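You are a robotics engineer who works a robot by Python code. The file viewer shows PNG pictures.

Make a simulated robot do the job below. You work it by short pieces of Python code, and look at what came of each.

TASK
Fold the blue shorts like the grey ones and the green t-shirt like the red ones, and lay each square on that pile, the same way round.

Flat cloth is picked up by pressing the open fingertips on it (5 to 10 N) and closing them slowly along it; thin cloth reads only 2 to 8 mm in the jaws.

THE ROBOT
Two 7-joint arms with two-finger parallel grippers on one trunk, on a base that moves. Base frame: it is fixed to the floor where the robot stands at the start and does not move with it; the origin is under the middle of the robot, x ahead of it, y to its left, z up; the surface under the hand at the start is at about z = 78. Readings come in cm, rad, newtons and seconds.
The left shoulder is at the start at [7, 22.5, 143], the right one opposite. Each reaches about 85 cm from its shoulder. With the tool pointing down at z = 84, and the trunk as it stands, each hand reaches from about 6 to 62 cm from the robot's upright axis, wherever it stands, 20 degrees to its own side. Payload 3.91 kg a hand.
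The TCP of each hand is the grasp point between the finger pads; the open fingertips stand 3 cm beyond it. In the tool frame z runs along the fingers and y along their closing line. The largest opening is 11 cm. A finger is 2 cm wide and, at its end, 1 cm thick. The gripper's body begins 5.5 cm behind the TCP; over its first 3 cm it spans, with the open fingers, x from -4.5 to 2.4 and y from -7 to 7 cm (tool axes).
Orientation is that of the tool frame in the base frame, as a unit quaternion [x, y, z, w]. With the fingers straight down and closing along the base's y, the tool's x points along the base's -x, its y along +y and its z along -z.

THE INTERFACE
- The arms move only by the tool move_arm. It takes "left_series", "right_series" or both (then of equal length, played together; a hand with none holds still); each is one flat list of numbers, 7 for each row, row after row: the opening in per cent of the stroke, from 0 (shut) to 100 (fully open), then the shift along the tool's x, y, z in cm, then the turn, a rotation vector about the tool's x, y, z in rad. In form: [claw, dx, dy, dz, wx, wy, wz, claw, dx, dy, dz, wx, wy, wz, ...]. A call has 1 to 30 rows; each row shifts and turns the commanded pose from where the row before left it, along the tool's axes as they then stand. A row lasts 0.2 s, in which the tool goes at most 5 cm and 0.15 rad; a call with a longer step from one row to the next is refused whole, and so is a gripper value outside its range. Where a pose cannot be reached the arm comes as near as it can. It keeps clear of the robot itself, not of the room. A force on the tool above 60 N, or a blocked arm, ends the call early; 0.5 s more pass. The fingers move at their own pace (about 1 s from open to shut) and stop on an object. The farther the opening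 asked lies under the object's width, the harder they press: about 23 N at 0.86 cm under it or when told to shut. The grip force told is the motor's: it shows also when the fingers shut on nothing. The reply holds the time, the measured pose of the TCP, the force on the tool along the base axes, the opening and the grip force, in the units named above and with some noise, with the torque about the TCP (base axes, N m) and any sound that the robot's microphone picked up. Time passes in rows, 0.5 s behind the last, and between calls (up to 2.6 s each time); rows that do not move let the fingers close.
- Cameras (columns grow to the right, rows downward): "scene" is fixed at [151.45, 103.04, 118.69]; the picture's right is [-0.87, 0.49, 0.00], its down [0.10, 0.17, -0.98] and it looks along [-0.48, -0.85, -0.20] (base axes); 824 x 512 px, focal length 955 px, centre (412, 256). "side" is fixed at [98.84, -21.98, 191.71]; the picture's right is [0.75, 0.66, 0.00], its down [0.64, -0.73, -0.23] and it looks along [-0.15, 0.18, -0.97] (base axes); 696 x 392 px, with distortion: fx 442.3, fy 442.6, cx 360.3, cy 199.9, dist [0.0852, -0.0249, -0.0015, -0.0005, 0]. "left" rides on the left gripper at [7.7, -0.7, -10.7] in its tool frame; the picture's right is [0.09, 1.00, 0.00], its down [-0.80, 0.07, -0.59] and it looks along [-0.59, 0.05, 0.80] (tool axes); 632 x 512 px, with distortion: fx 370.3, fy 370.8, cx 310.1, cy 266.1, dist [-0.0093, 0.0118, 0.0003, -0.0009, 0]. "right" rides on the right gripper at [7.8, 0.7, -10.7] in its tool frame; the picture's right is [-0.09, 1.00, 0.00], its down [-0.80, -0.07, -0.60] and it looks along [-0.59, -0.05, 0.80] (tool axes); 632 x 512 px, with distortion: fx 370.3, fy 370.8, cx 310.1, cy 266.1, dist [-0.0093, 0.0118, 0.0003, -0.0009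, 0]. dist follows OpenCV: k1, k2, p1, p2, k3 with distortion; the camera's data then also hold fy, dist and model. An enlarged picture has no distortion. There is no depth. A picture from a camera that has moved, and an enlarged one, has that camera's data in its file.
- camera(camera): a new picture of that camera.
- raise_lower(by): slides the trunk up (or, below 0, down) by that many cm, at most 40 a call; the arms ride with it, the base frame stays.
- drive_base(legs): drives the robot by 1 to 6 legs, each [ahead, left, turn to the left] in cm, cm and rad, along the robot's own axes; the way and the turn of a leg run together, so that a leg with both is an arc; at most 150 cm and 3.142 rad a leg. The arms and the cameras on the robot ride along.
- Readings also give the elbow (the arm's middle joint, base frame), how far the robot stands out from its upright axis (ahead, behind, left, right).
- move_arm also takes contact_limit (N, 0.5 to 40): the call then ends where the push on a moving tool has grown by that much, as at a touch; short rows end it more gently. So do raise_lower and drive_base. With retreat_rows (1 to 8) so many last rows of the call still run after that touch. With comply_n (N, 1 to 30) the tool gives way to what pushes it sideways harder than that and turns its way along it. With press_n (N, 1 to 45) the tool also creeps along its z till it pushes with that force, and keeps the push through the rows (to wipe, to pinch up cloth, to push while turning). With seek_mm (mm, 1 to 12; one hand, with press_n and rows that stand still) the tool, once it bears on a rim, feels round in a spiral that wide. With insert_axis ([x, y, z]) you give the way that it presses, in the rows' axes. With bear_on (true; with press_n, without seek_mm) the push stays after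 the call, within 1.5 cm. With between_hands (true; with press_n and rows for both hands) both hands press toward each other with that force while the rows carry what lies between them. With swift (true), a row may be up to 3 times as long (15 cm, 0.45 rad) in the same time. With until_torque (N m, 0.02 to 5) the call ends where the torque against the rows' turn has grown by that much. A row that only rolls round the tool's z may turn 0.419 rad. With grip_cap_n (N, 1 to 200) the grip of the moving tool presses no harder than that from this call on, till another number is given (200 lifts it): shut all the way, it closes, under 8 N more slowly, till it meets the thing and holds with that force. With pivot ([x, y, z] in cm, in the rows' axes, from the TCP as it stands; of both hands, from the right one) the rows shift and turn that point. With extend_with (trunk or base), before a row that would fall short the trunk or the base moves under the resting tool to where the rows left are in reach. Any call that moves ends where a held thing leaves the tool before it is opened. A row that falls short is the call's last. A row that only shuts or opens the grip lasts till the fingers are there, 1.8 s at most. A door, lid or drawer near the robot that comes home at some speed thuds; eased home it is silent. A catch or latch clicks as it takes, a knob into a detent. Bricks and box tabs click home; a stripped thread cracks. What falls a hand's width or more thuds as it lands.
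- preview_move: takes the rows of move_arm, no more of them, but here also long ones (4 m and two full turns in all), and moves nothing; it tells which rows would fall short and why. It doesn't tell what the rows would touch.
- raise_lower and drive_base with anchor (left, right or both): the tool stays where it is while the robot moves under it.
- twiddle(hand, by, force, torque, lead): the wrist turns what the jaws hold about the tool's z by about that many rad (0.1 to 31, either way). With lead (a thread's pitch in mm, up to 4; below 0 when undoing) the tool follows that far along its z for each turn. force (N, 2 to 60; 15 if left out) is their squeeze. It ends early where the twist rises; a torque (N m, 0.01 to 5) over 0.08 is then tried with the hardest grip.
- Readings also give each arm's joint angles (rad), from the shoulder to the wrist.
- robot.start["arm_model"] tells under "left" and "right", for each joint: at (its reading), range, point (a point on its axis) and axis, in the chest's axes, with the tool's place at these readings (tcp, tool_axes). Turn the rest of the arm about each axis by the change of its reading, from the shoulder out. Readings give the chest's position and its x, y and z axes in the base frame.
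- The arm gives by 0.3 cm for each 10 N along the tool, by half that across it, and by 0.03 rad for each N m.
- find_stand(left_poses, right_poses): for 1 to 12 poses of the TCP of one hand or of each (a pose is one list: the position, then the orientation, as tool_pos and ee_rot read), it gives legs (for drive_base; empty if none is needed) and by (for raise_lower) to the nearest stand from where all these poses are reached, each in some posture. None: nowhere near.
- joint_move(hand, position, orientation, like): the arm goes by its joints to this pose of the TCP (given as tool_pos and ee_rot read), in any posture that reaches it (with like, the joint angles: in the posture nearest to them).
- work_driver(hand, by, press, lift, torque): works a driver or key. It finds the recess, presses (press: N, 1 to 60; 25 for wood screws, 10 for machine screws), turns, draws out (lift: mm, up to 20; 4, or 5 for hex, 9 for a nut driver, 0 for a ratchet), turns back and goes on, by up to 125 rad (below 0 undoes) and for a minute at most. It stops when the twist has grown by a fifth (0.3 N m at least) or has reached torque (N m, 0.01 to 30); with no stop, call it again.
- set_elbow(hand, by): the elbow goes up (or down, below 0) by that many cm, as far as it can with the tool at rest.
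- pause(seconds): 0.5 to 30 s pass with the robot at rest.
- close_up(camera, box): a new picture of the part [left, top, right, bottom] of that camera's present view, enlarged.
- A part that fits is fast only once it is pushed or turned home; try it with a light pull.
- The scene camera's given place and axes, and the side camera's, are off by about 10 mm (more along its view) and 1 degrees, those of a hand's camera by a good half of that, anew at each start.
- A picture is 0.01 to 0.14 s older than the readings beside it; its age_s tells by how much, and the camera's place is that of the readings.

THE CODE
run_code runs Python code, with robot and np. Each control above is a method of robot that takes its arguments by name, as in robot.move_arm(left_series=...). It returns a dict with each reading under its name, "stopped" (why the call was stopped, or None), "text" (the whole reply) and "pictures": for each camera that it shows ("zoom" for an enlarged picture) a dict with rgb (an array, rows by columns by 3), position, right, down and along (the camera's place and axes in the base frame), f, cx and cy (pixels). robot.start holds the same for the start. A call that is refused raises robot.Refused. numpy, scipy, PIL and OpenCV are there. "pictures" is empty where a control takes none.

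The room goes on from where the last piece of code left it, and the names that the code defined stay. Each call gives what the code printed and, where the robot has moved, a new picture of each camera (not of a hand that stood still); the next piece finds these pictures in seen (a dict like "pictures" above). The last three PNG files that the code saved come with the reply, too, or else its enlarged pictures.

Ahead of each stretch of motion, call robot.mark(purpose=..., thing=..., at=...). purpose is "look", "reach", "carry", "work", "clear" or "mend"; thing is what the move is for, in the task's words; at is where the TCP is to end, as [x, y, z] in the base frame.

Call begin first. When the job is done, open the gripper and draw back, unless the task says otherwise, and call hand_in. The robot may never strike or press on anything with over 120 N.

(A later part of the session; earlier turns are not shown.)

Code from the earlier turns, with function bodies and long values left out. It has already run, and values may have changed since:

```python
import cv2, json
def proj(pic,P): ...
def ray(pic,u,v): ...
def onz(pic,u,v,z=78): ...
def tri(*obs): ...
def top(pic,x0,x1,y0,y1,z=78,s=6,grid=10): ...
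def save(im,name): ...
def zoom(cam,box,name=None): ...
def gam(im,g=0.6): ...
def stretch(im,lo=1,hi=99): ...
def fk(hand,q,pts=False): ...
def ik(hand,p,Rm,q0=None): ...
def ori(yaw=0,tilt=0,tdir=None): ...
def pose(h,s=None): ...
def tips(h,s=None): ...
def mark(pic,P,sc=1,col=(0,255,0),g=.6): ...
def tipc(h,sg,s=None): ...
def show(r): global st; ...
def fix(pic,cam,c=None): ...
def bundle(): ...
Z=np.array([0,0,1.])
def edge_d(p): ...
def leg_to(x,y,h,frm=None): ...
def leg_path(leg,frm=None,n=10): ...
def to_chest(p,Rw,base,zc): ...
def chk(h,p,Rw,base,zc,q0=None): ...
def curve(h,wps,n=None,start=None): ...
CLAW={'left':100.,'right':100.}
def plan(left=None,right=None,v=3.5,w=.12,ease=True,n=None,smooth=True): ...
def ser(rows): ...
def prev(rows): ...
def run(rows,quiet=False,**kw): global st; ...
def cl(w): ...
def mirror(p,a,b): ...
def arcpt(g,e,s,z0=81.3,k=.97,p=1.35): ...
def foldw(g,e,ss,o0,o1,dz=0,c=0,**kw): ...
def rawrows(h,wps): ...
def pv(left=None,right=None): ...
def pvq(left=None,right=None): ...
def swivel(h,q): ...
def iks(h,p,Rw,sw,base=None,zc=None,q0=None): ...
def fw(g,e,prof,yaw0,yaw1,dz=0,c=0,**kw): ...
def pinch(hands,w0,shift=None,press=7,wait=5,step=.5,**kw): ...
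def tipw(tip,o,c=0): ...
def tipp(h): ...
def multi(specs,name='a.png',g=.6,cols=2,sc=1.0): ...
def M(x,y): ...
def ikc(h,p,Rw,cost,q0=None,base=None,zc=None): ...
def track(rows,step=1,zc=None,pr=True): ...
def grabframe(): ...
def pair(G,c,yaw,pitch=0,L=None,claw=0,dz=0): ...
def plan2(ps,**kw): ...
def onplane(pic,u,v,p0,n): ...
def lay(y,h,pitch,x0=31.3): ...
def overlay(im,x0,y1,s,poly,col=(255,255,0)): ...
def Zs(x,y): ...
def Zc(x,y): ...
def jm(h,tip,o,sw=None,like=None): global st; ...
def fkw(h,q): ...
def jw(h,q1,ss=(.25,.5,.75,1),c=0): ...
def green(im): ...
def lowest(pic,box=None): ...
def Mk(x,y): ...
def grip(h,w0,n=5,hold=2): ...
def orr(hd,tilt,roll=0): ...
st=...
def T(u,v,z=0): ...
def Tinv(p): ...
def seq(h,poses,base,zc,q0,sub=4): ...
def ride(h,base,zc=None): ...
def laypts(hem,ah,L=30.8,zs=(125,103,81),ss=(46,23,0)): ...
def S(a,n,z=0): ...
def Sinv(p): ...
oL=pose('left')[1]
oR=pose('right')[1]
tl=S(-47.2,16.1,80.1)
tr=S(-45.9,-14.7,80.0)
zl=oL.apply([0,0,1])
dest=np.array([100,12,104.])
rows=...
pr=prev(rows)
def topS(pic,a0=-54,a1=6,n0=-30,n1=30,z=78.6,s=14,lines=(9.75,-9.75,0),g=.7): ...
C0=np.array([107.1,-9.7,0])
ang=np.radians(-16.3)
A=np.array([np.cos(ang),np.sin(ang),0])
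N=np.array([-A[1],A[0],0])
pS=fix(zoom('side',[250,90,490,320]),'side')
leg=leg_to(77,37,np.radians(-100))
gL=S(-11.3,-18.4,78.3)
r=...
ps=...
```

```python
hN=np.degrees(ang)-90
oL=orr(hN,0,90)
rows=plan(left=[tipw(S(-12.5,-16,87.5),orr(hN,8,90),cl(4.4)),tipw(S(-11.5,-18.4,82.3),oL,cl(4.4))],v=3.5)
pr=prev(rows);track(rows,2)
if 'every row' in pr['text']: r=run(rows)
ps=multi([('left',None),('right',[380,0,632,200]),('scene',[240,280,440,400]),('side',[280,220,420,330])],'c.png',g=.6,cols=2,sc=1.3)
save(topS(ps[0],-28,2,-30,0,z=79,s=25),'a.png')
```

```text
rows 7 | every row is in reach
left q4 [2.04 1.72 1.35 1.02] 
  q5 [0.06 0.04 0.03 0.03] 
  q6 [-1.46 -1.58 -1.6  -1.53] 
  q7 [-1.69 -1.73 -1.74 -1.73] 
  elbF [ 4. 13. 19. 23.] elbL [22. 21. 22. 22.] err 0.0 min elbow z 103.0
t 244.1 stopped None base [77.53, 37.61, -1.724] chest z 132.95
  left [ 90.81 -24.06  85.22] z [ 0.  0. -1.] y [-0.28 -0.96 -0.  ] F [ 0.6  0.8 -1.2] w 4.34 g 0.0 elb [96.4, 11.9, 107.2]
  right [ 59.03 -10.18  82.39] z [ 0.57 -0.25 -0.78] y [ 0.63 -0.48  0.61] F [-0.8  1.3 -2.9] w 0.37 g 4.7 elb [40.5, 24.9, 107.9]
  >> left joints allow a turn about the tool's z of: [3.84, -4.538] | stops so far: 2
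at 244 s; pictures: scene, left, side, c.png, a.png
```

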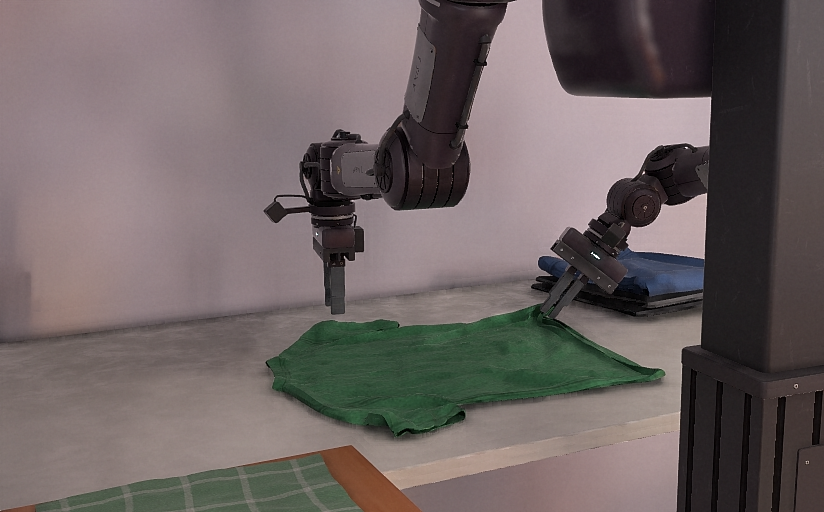

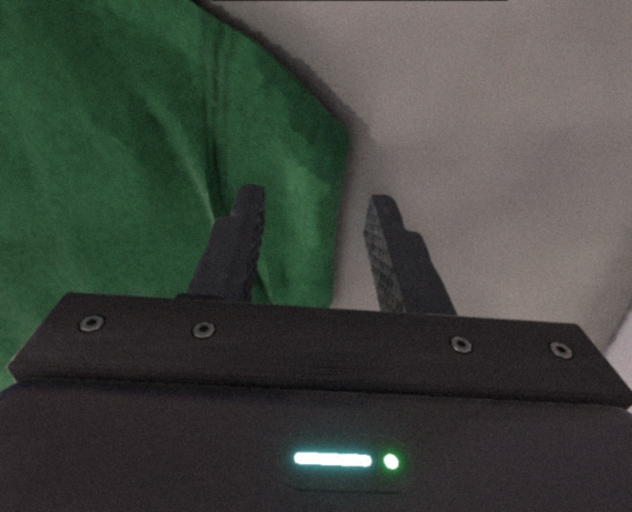

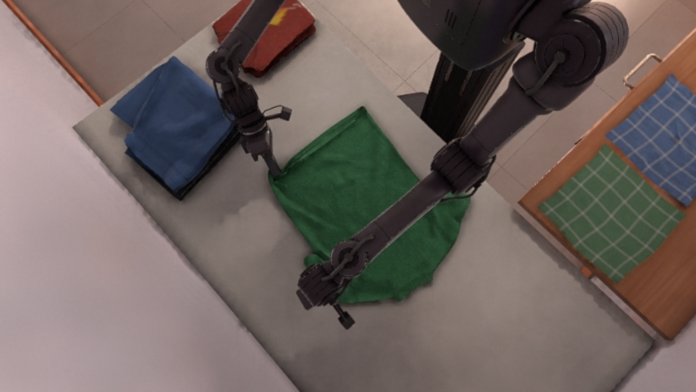

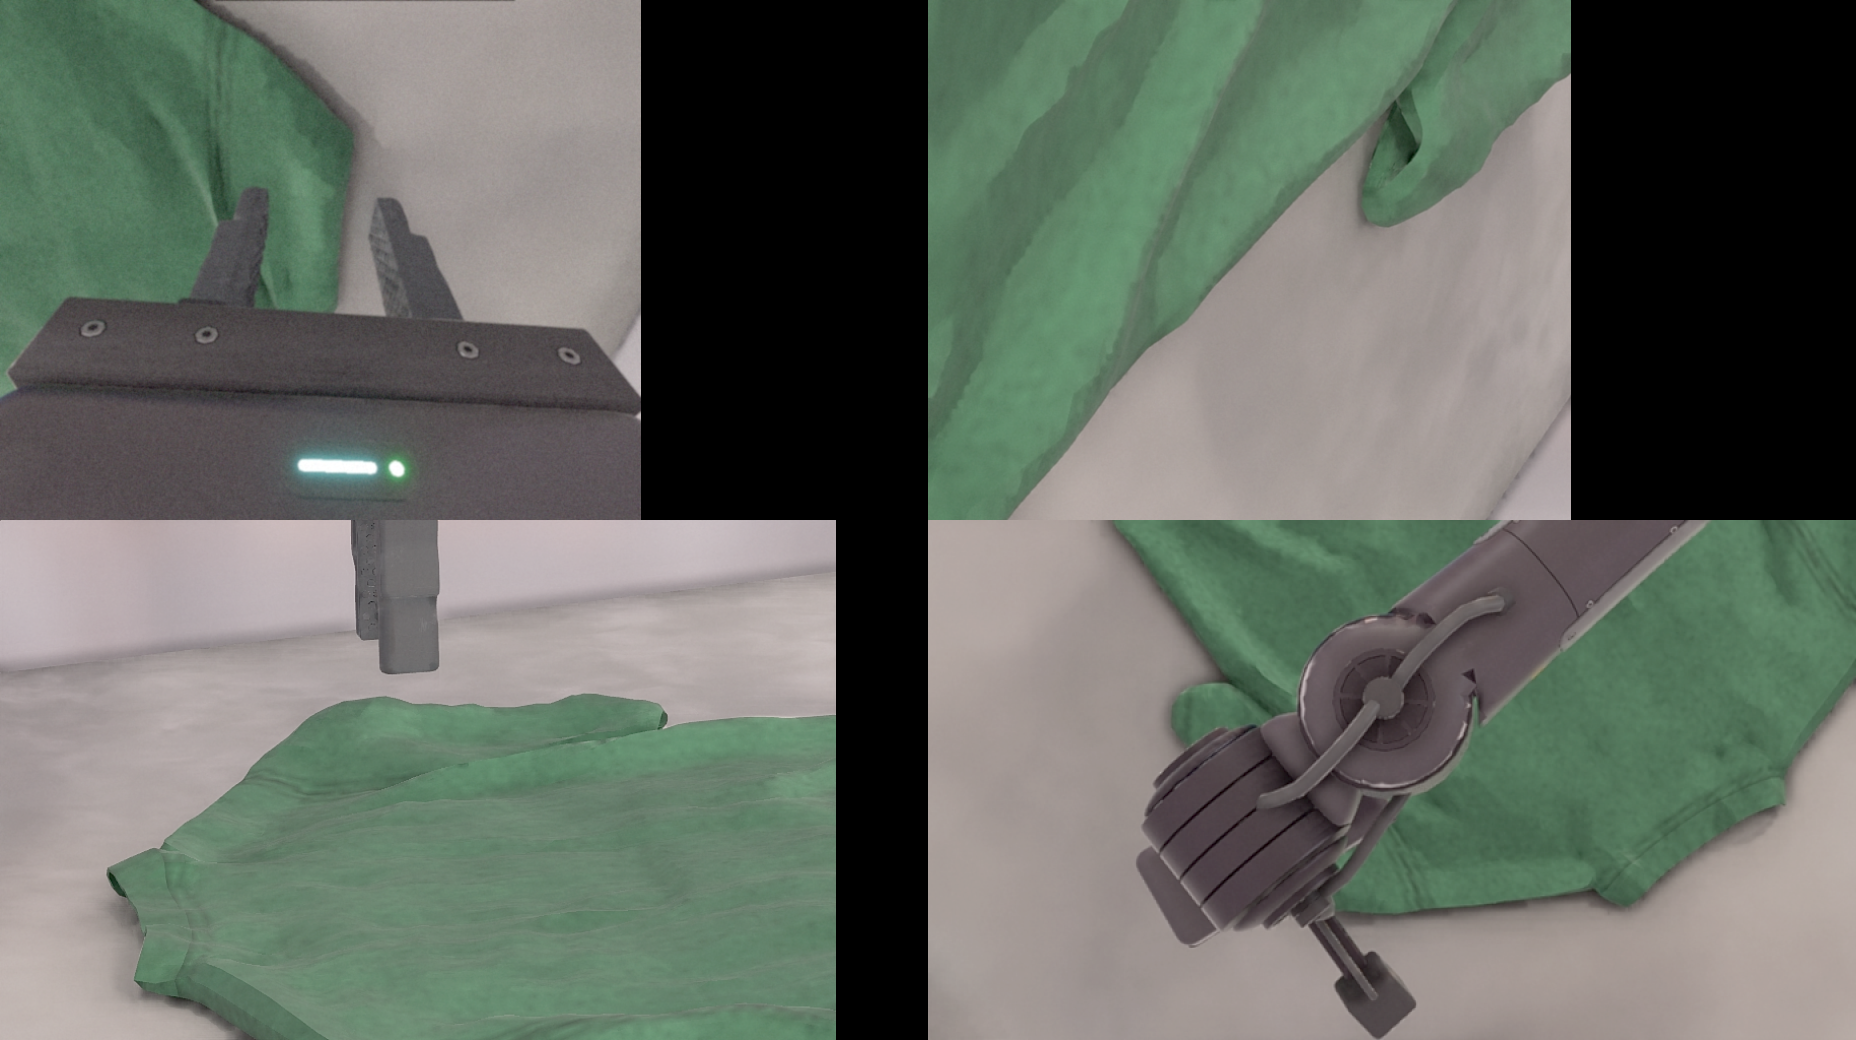

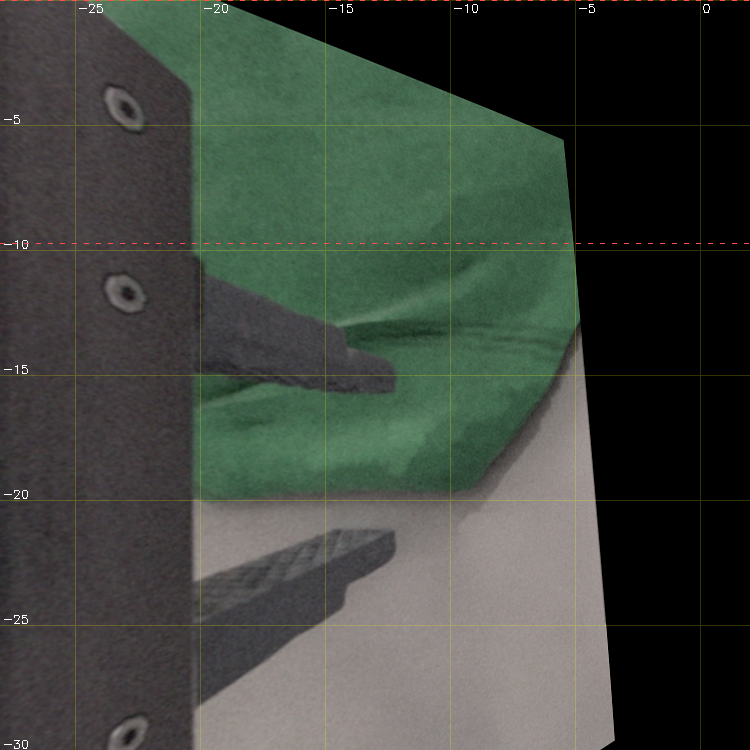

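```python
def pinch2(w0,slide,press=7,wait=4,step=.5):
    """w0: opening per hand; slide: world shift per hand spread over the closing"""
    rows={};n=int(np.ceil(max(w0.values())/step))
    for h in w0:
        d=pose(h)[1].inv().apply(slide[h])/n
        rows[h]=np.array([[cl(w0[h]),0,0,0,0,0,0]]*wait+[[cl(w0[h]*(1-1/n)),0,0,0,0,0,0]]+[[cl(w0[h]*max(0,1-(i+2)/n)),*d,0,0,0] for i in range(n)]+[[0]*7]*2,float)
    return run(rows,press_n=press)
r=run(plan(left=[tipw(S(-11.3,-18.1,79.0),oL,cl(4.4))],v=1.5,ease=False),quiet=True)
print(st['left_ft_force'])
r=pinch2({'left':4.4},{'left':1.6*N})
print(Sinv(tipp('left')),tipp('left'))
ps=multi([('left',[150,60,480,330]),('right',[380,0,632,200]),('scene',[240,270,440,390]),('side',[280,220,420,330])],'c.png',g=.6,cols=2,sc=1.2)
```

```text
[-0.5, 0.8, 0.5]
t 248.9 stopped None base [77.53, 37.6, -1.724] chest z 132.95
  left [ 91.56 -22.54  81.35] z [-0. -0. -1.] y [-0.27 -0.96  0.  ] F [-1.3 -2.   5.9] w 0.62 g 4.1 elb [96.7, 13.1, 106.5]
  right [ 59.   -10.16  82.38] z [ 0.57 -0.25 -0.78] y [ 0.63 -0.48  0.61] F [-0.8  0.8 -2.7] w 0.37 g 5.2 elb [40.5, 24.8, 107.9]
  >> left joints allow a turn about the tool's z of: [3.84, -3.316] | stops so far: 2
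[-11.32 -16.7 ] [ 91.55 -22.55  78.35]
at 249 s; pictures: scene, left, side, c.png
```

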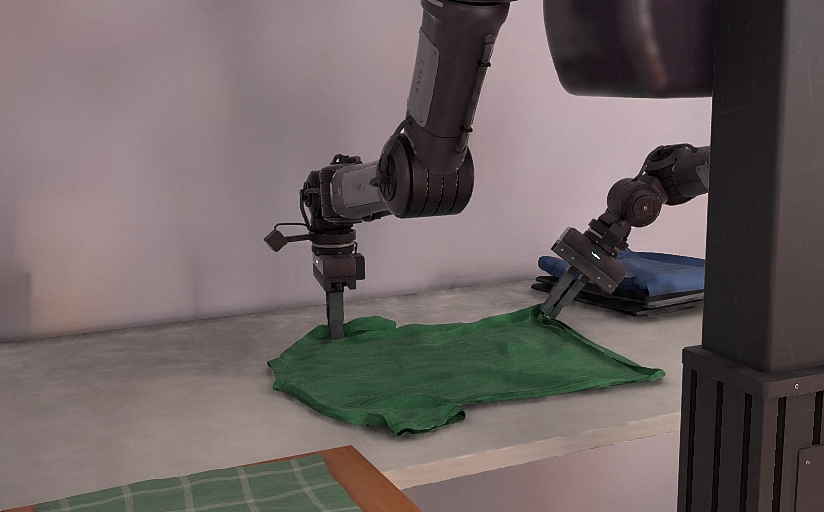

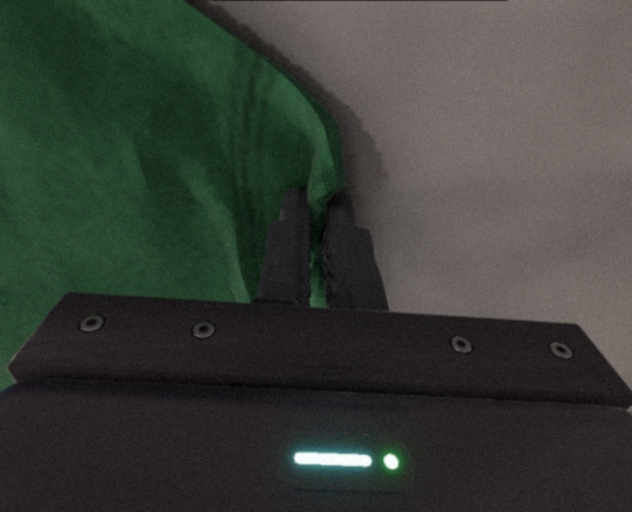

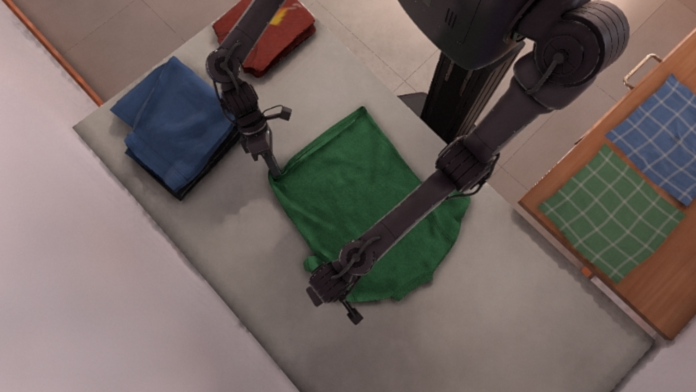

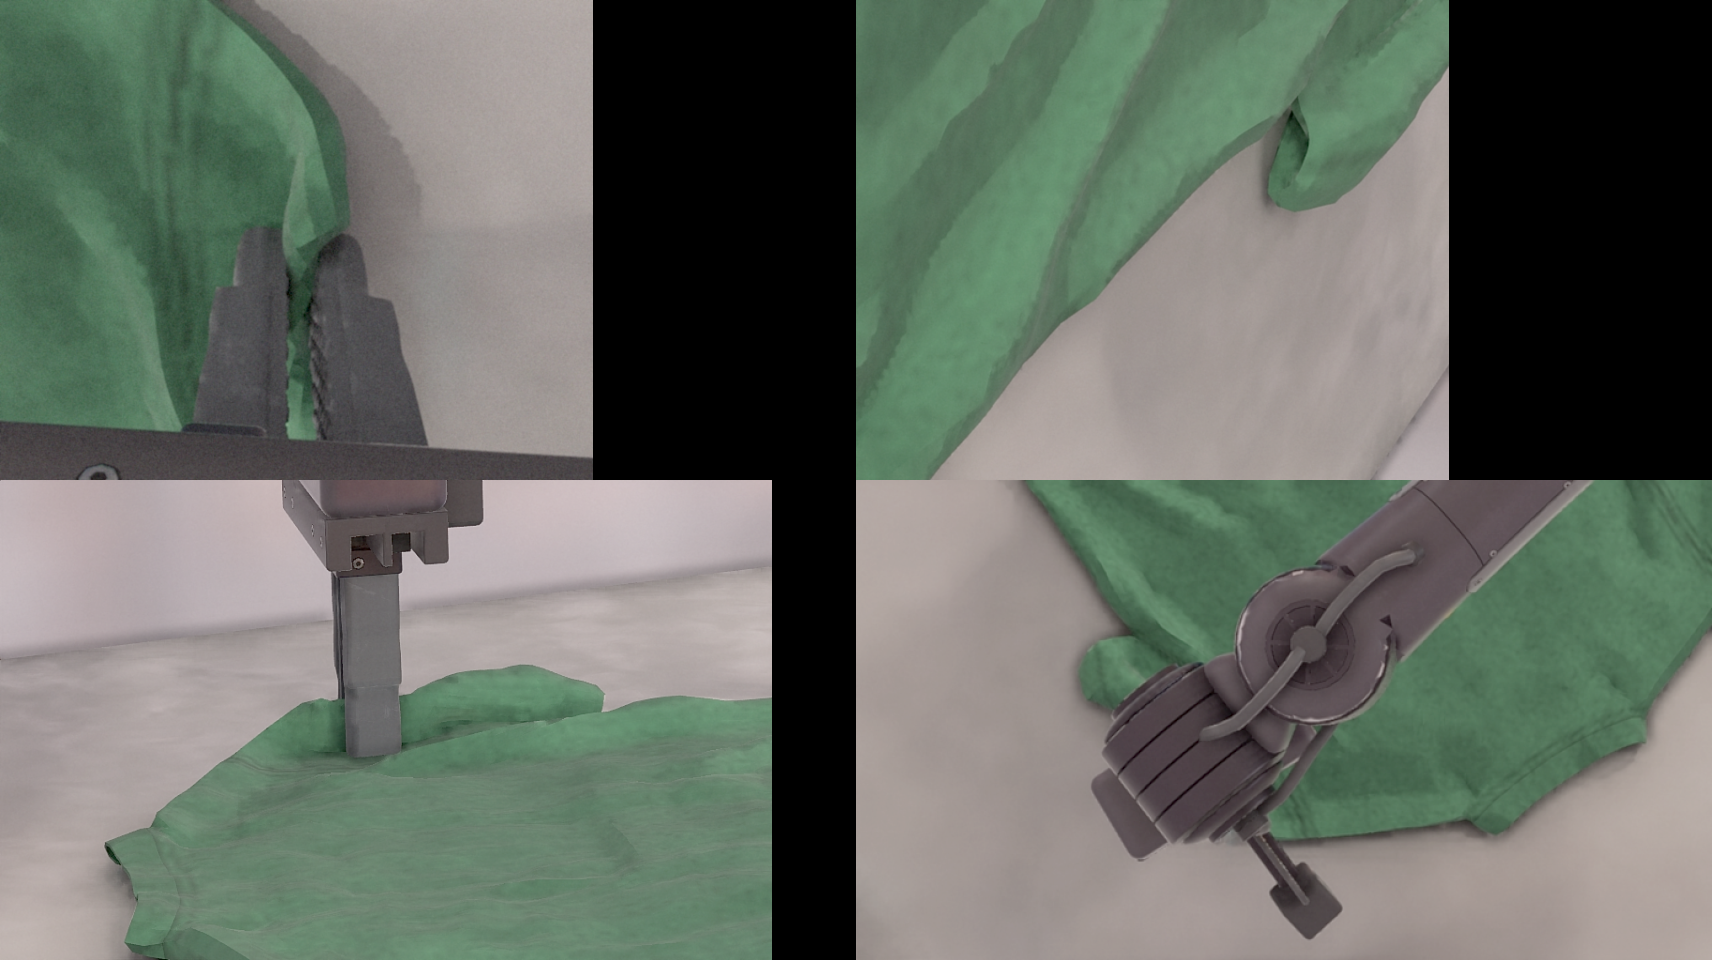

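```python
WL=[tipw(S(-11.2,n,z),orr(hN,t,90)) for n,z,t in[(-16.4,81.5,5),(-14,84.5,15),(-10.2,85.6,27),(-6.6,83.9,38),(-4.5,81.0,45)]]
WR=[tipw(S(a,n,z),orr(-25,t,ro)) for a,n,z,t,ro in[(-45,-14.2,81.6,37,78),(-45.7,-13,83.3,36,45),(-46.1,-10.6,84.1,35,10),(-46.4,-8,83.2,35,-27),(-46.5,-6.3,81.2,36,-58)]]
rows=plan(left=WL,right=WR,v=2.5,w=.14)
pr=prev(rows);track(rows,2)
robot.mark(purpose='work',thing='far side of the green t-shirt',at=[float(x) for x in WL[-1][0]])
if 'every row' in pr['text']: r=run(rows)
ps=multi([('left',None),('right',None),('scene',[230,270,690,460]),('side',[250,90,490,320])],'c.png',g=.65,cols=2,sc=1.2)
save(topS(ps[3],s=18,z=79),'a.png')
```

```text
rows 22 | every row is in reach
left q4 [1.03 1.18 1.34 1.49 1.62 1.74 1.83 1.88 1.89 1.88 1.84] 
  q5 [-0.02 -0.03 -0.04 -0.05 -0.07 -0.11 -0.16 -0.23 -0.32 -0.37 -0.42] 
  q6 [-1.45 -1.48 -1.47 -1.45 -1.39 -1.3  -1.2  -1.08 -0.94 -0.82 -0.68] 
  q7 [-1.69 -1.7  -1.71 -1.72 -1.74 -1.77 -1.79 -1.8  -1.8  -1.8  -1.81] 
  elbF [21. 19. 17. 14. 11.  8.  5.  2.  0. -1. -2.] elbL [23. 23. 22. 22. 21. 20. 18. 17. 16. 15. 15.] err 0.0 min elbow z 103.0
right q4 [1.21 1.28 1.34 1.4  1.46 1.52 1.57 1.61 1.64 1.66 1.65] 
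  q5 [-1.1  -1.09 -1.08 -1.06 -1.04 -1.02 -0.98 -0.94 -0.89 -0.83 -0.77] 
  q6 [-0.32 -0.31 -0.28 -0.26 -0.25 -0.24 -0.22 -0.21 -0.2  -0.18 -0.16] 
  q7 [ 1.84  1.65  1.46  1.26  1.05  0.84  0.62  0.38  0.13 -0.12 -0.39] 
  elbF [19. 19. 19. 19. 18. 18. 18. 17. 17. 17. 17.] elbL [35. 36. 37. 39. 40. 41. 42. 43. 43. 44. 44.] err 0.0 min elbow z 108.3
t 254.2 stopped None base [77.53, 37.61, -1.724] chest z 132.99
  left [95.76 -8.61 82.73] z [-0.19 -0.68 -0.71] y [-0.2  -0.68  0.71] F [-1.9 -0.8 -1. ] w 0.56 g 2.8 elb [101.9, 39.0, 105.5]
  right [59.16 -1.98 83.58] z [ 0.53 -0.25 -0.81] y [-0.4   0.77 -0.5 ] F [-0.6  1.6 -1.3] w 0.37 g 4.7 elb [31.3, 28.0, 114.6]
  >> left joints allow a turn about the tool's z of: [2.443, -0.524] | right joints allow a turn about the tool's z of: [4.189, -2.793] | stops so far: 2
at 254 s; pictures: scene, right, left, side, c.png, a.png
```

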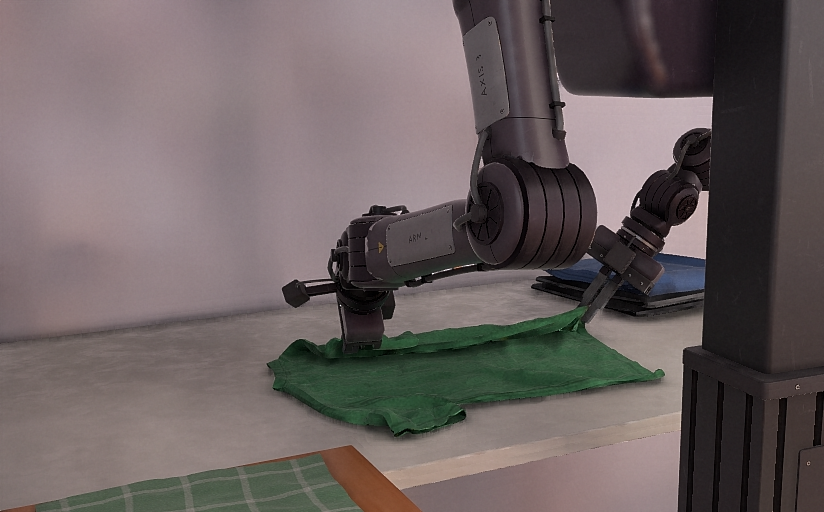

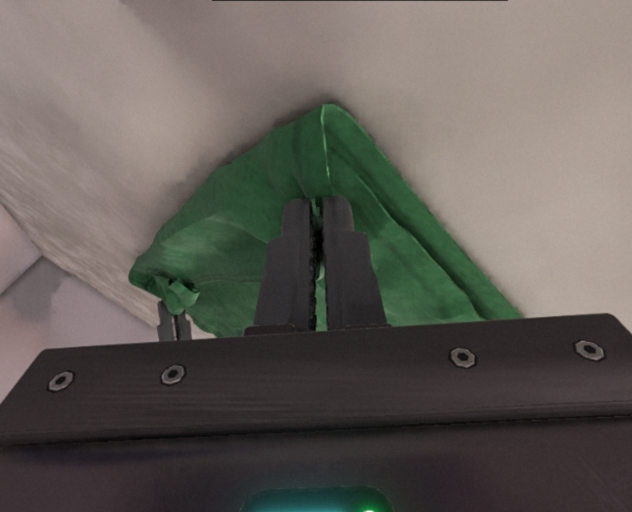

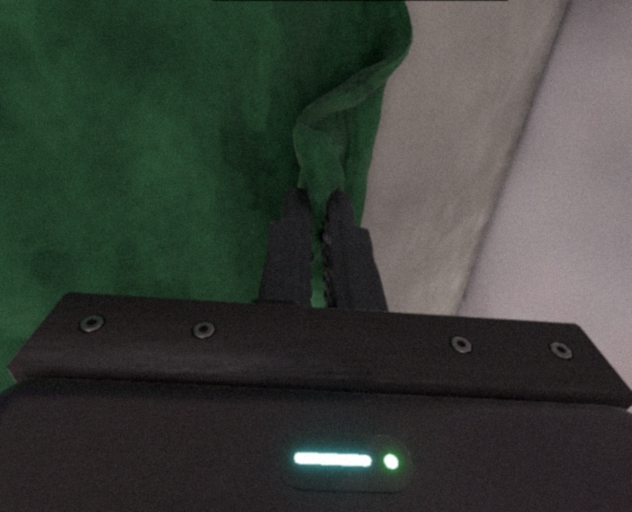

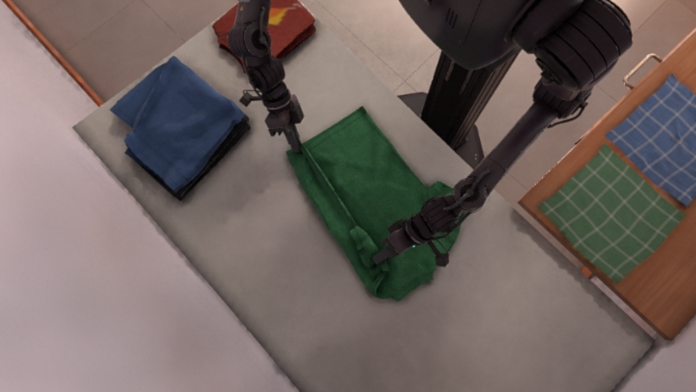

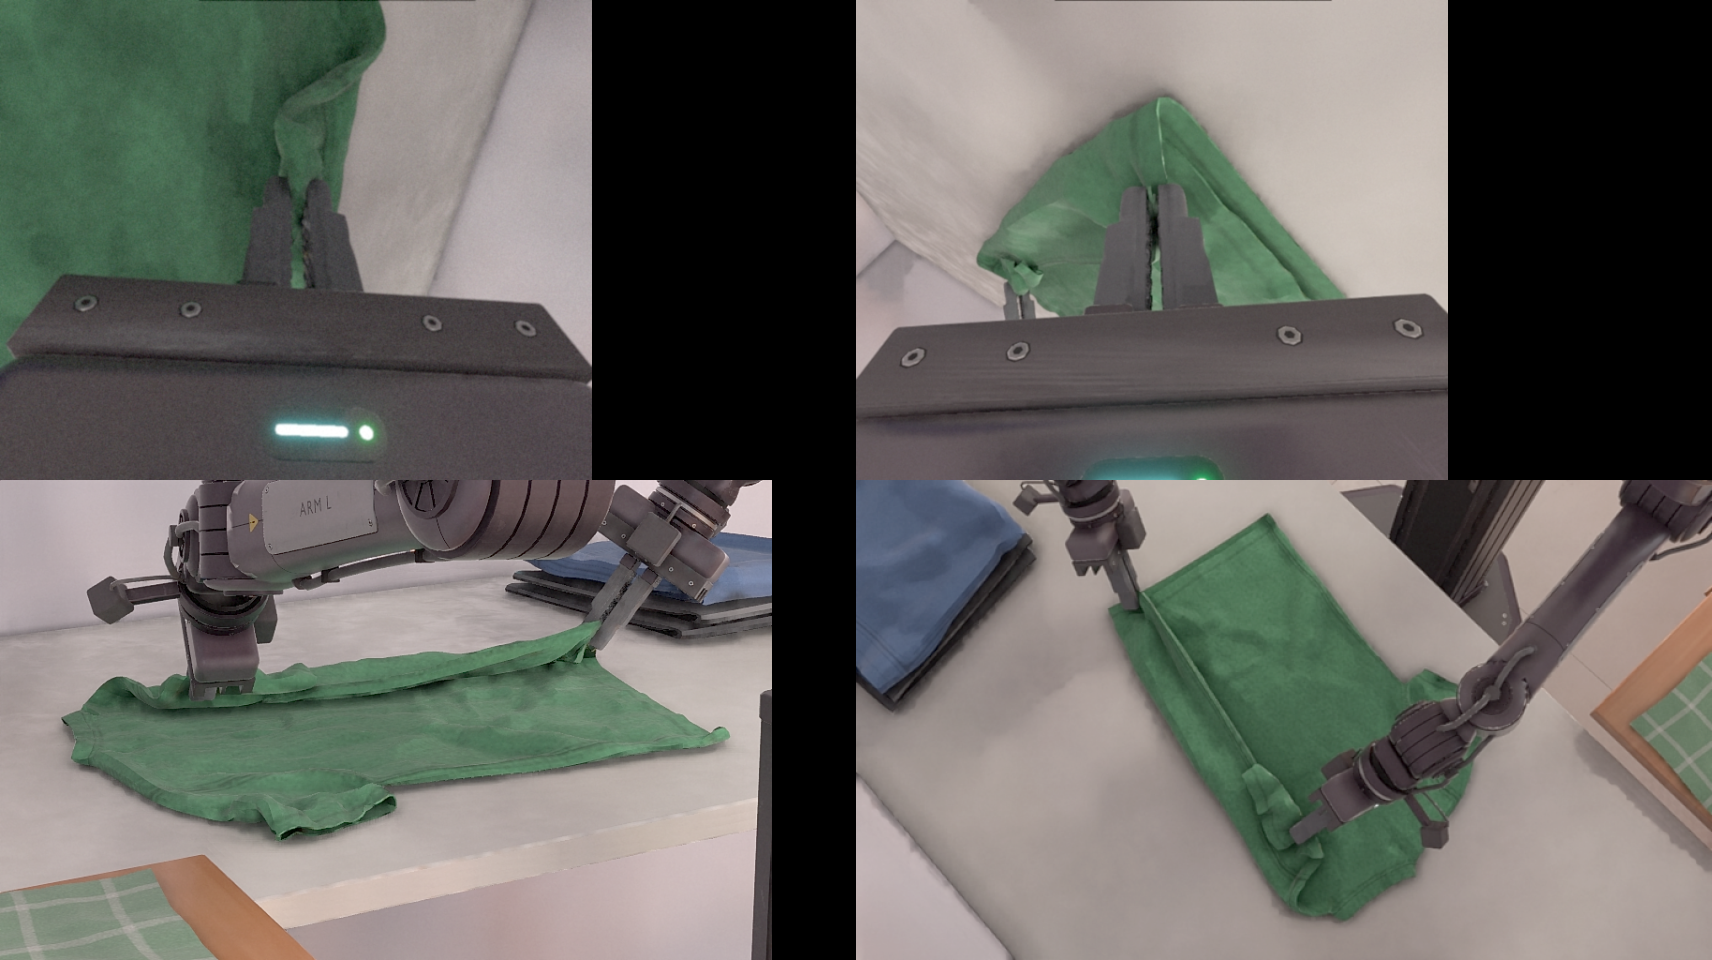

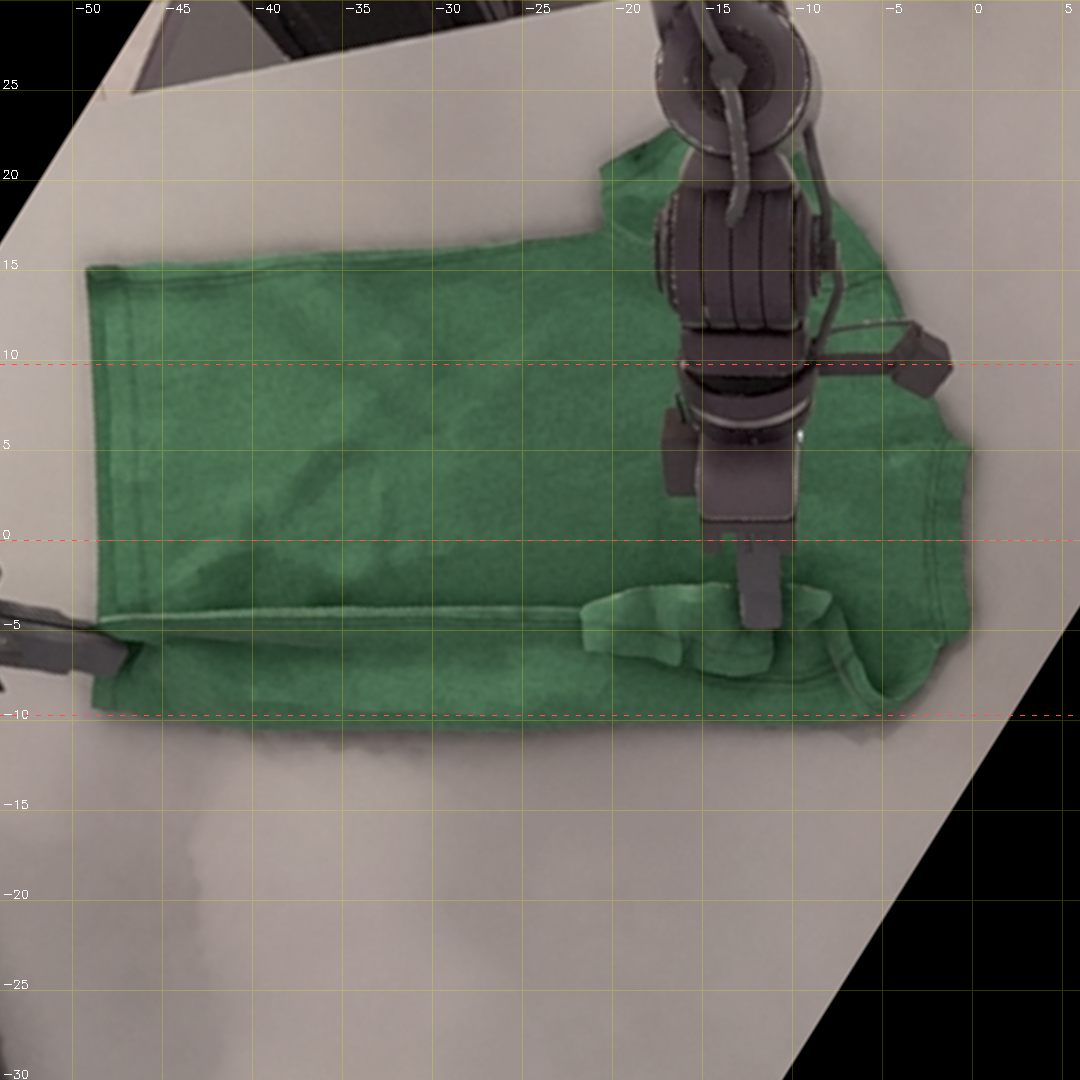

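```python
t0=tipp('left');o0=pose('left')[1];zl=o0.apply([0,0,1])
robot.mark(purpose='clear',thing='far sleeve of the green t-shirt',at=[float(x) for x in S(-12,0,91)])
rows={'left':np.array([[cl(2.8),0,0,0,0,0,0]]*3,float)};CLAW['left']=cl(2.8)
r2=plan(left=[tipw(t0-2.5*zl+.8*N,o0,cl(3)),tipw(S(-12,1,88),orr(hN,25,90),cl(3))],v=2.5)
rows['left']=np.vstack([rows['left'],r2['left']])
r=run(rows)
ps=multi([('left',None),('right',[60,180,330,400]),('scene',[250,280,470,400]),('side',[300,190,450,310])],'c.png',g=.65,cols=2,sc=1.2)
save(topS(ps[3],-30,3,-14,10,s=30,z=79.5),'a.png')
```

```text
t 257.1 stopped None base [77.53, 37.6, -1.724] chest z 133.01
  left [96.28 -4.17 90.71] z [-0.12 -0.41 -0.91] y [-0.25 -0.87  0.42] F [-1.9  0.7 -3.8] w 2.85 g 0.0 elb [97.9, 38.0, 105.0]
  right [59.15 -1.96 83.61] z [ 0.53 -0.25 -0.81] y [-0.4   0.77 -0.5 ] F [-1.  -1.2 -2.5] w 0.37 g 4.7 elb [31.3, 28.0, 114.6]
  >> left joints allow a turn about the tool's z of: [3.142, -0.175] | stops so far: 2
at 257 s; pictures: scene, left, side, c.png, a.png
```

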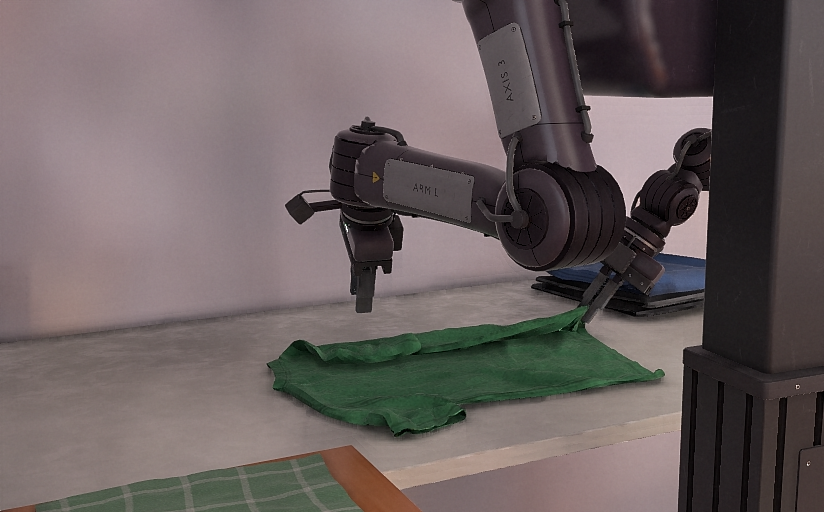

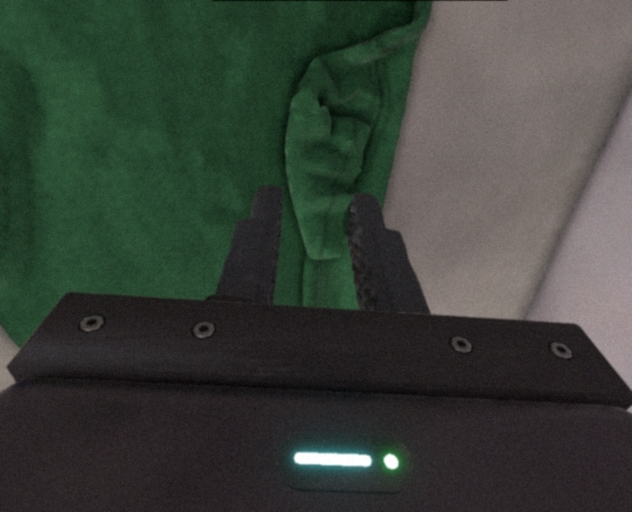

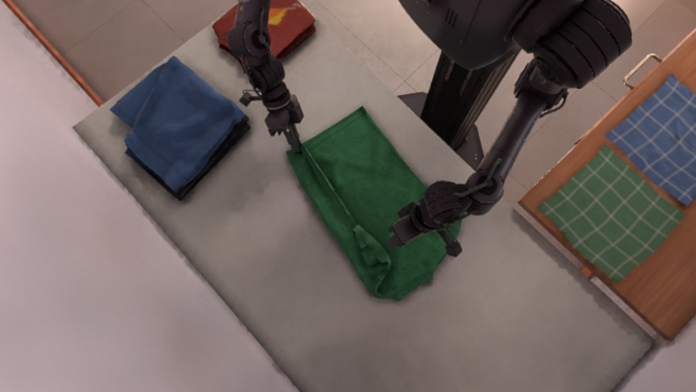

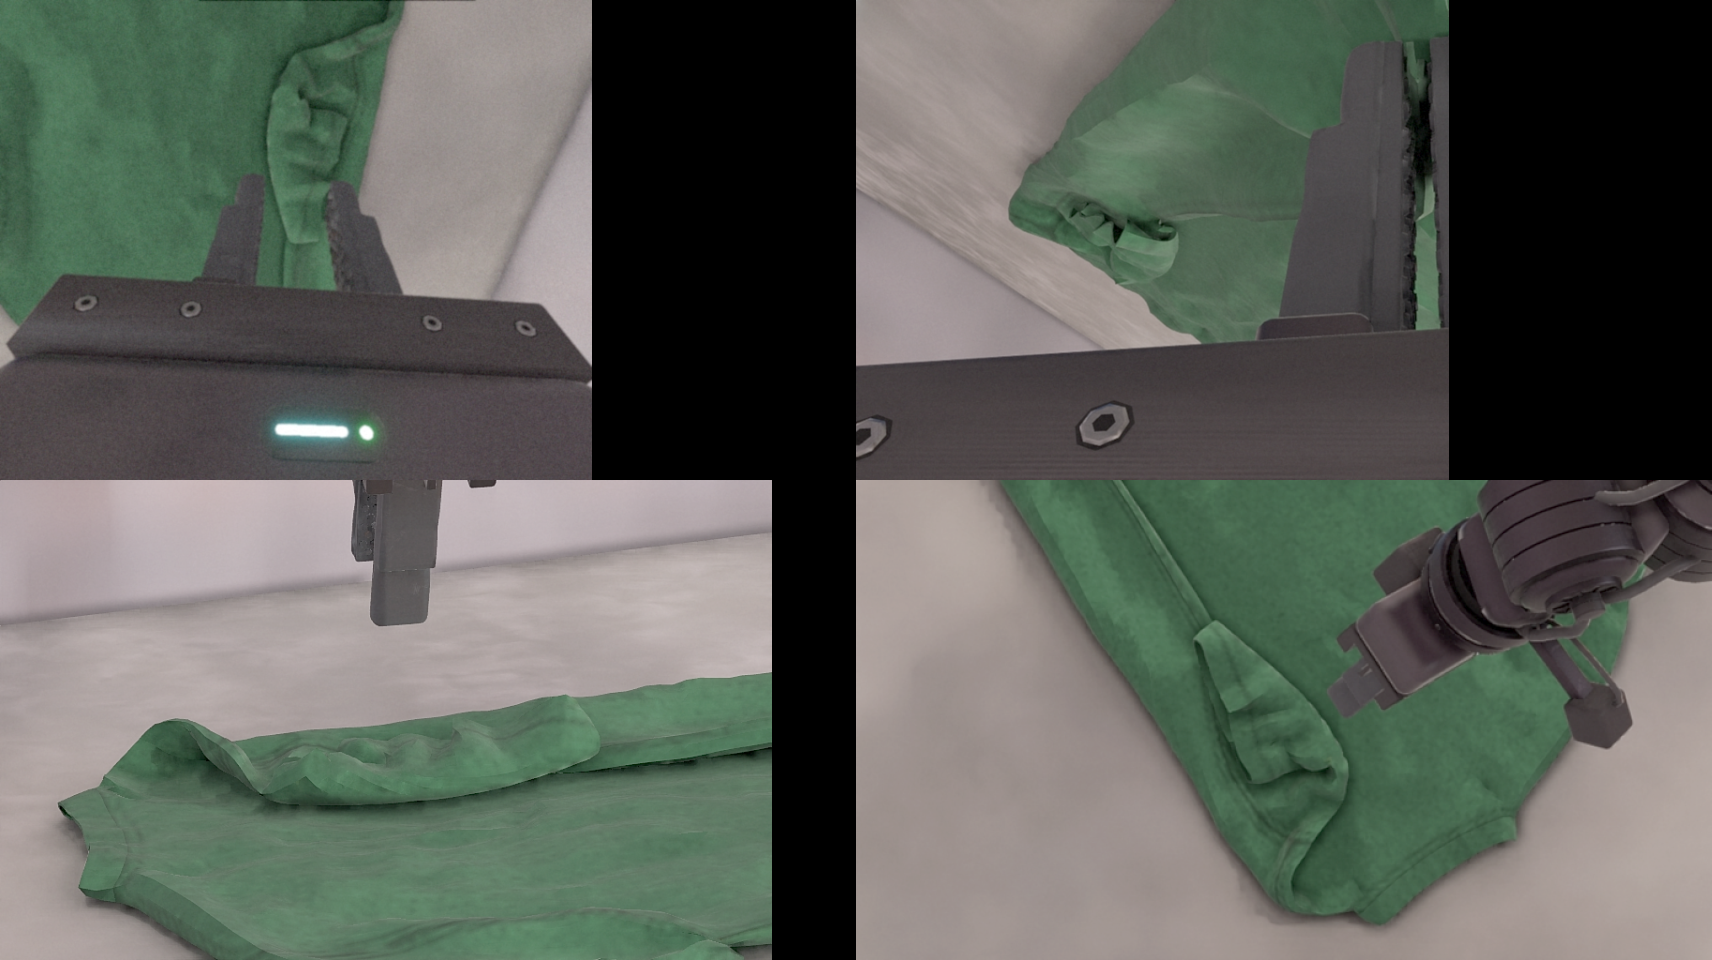

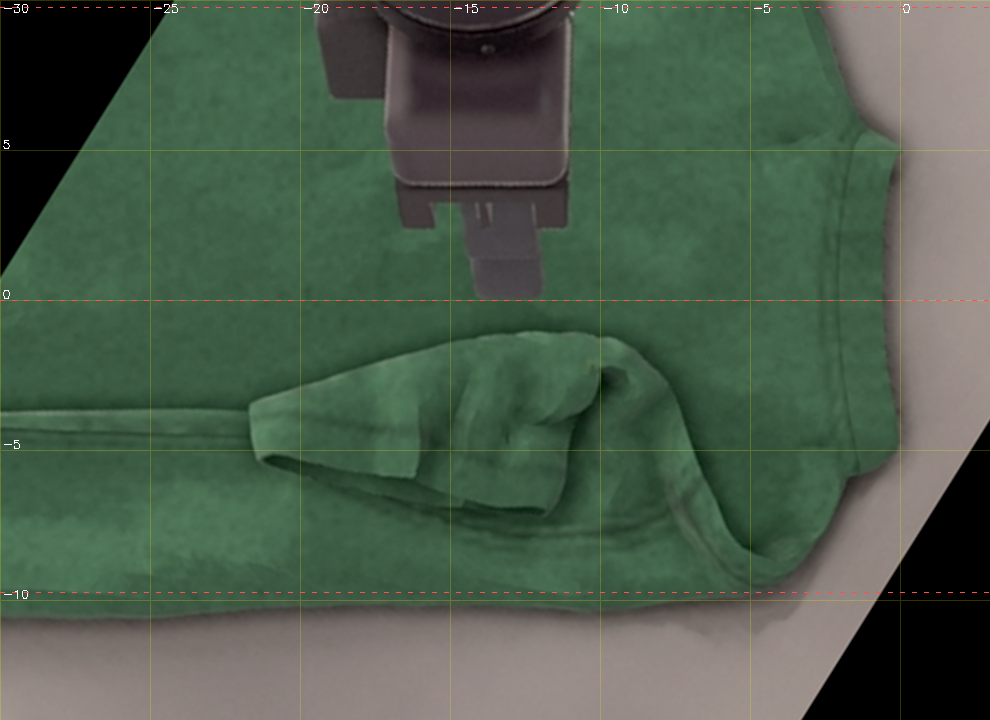

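```python
ps=multi([('left',[250,30,420,270]),('right',[120,255,220,335]),('scene',[290,320,430,380]),('side',[345,215,405,280])],'c.png',g=.55,cols=2,sc=1.6)
```

```text
at 257 s; pictures: none, as the robot has not moved
```

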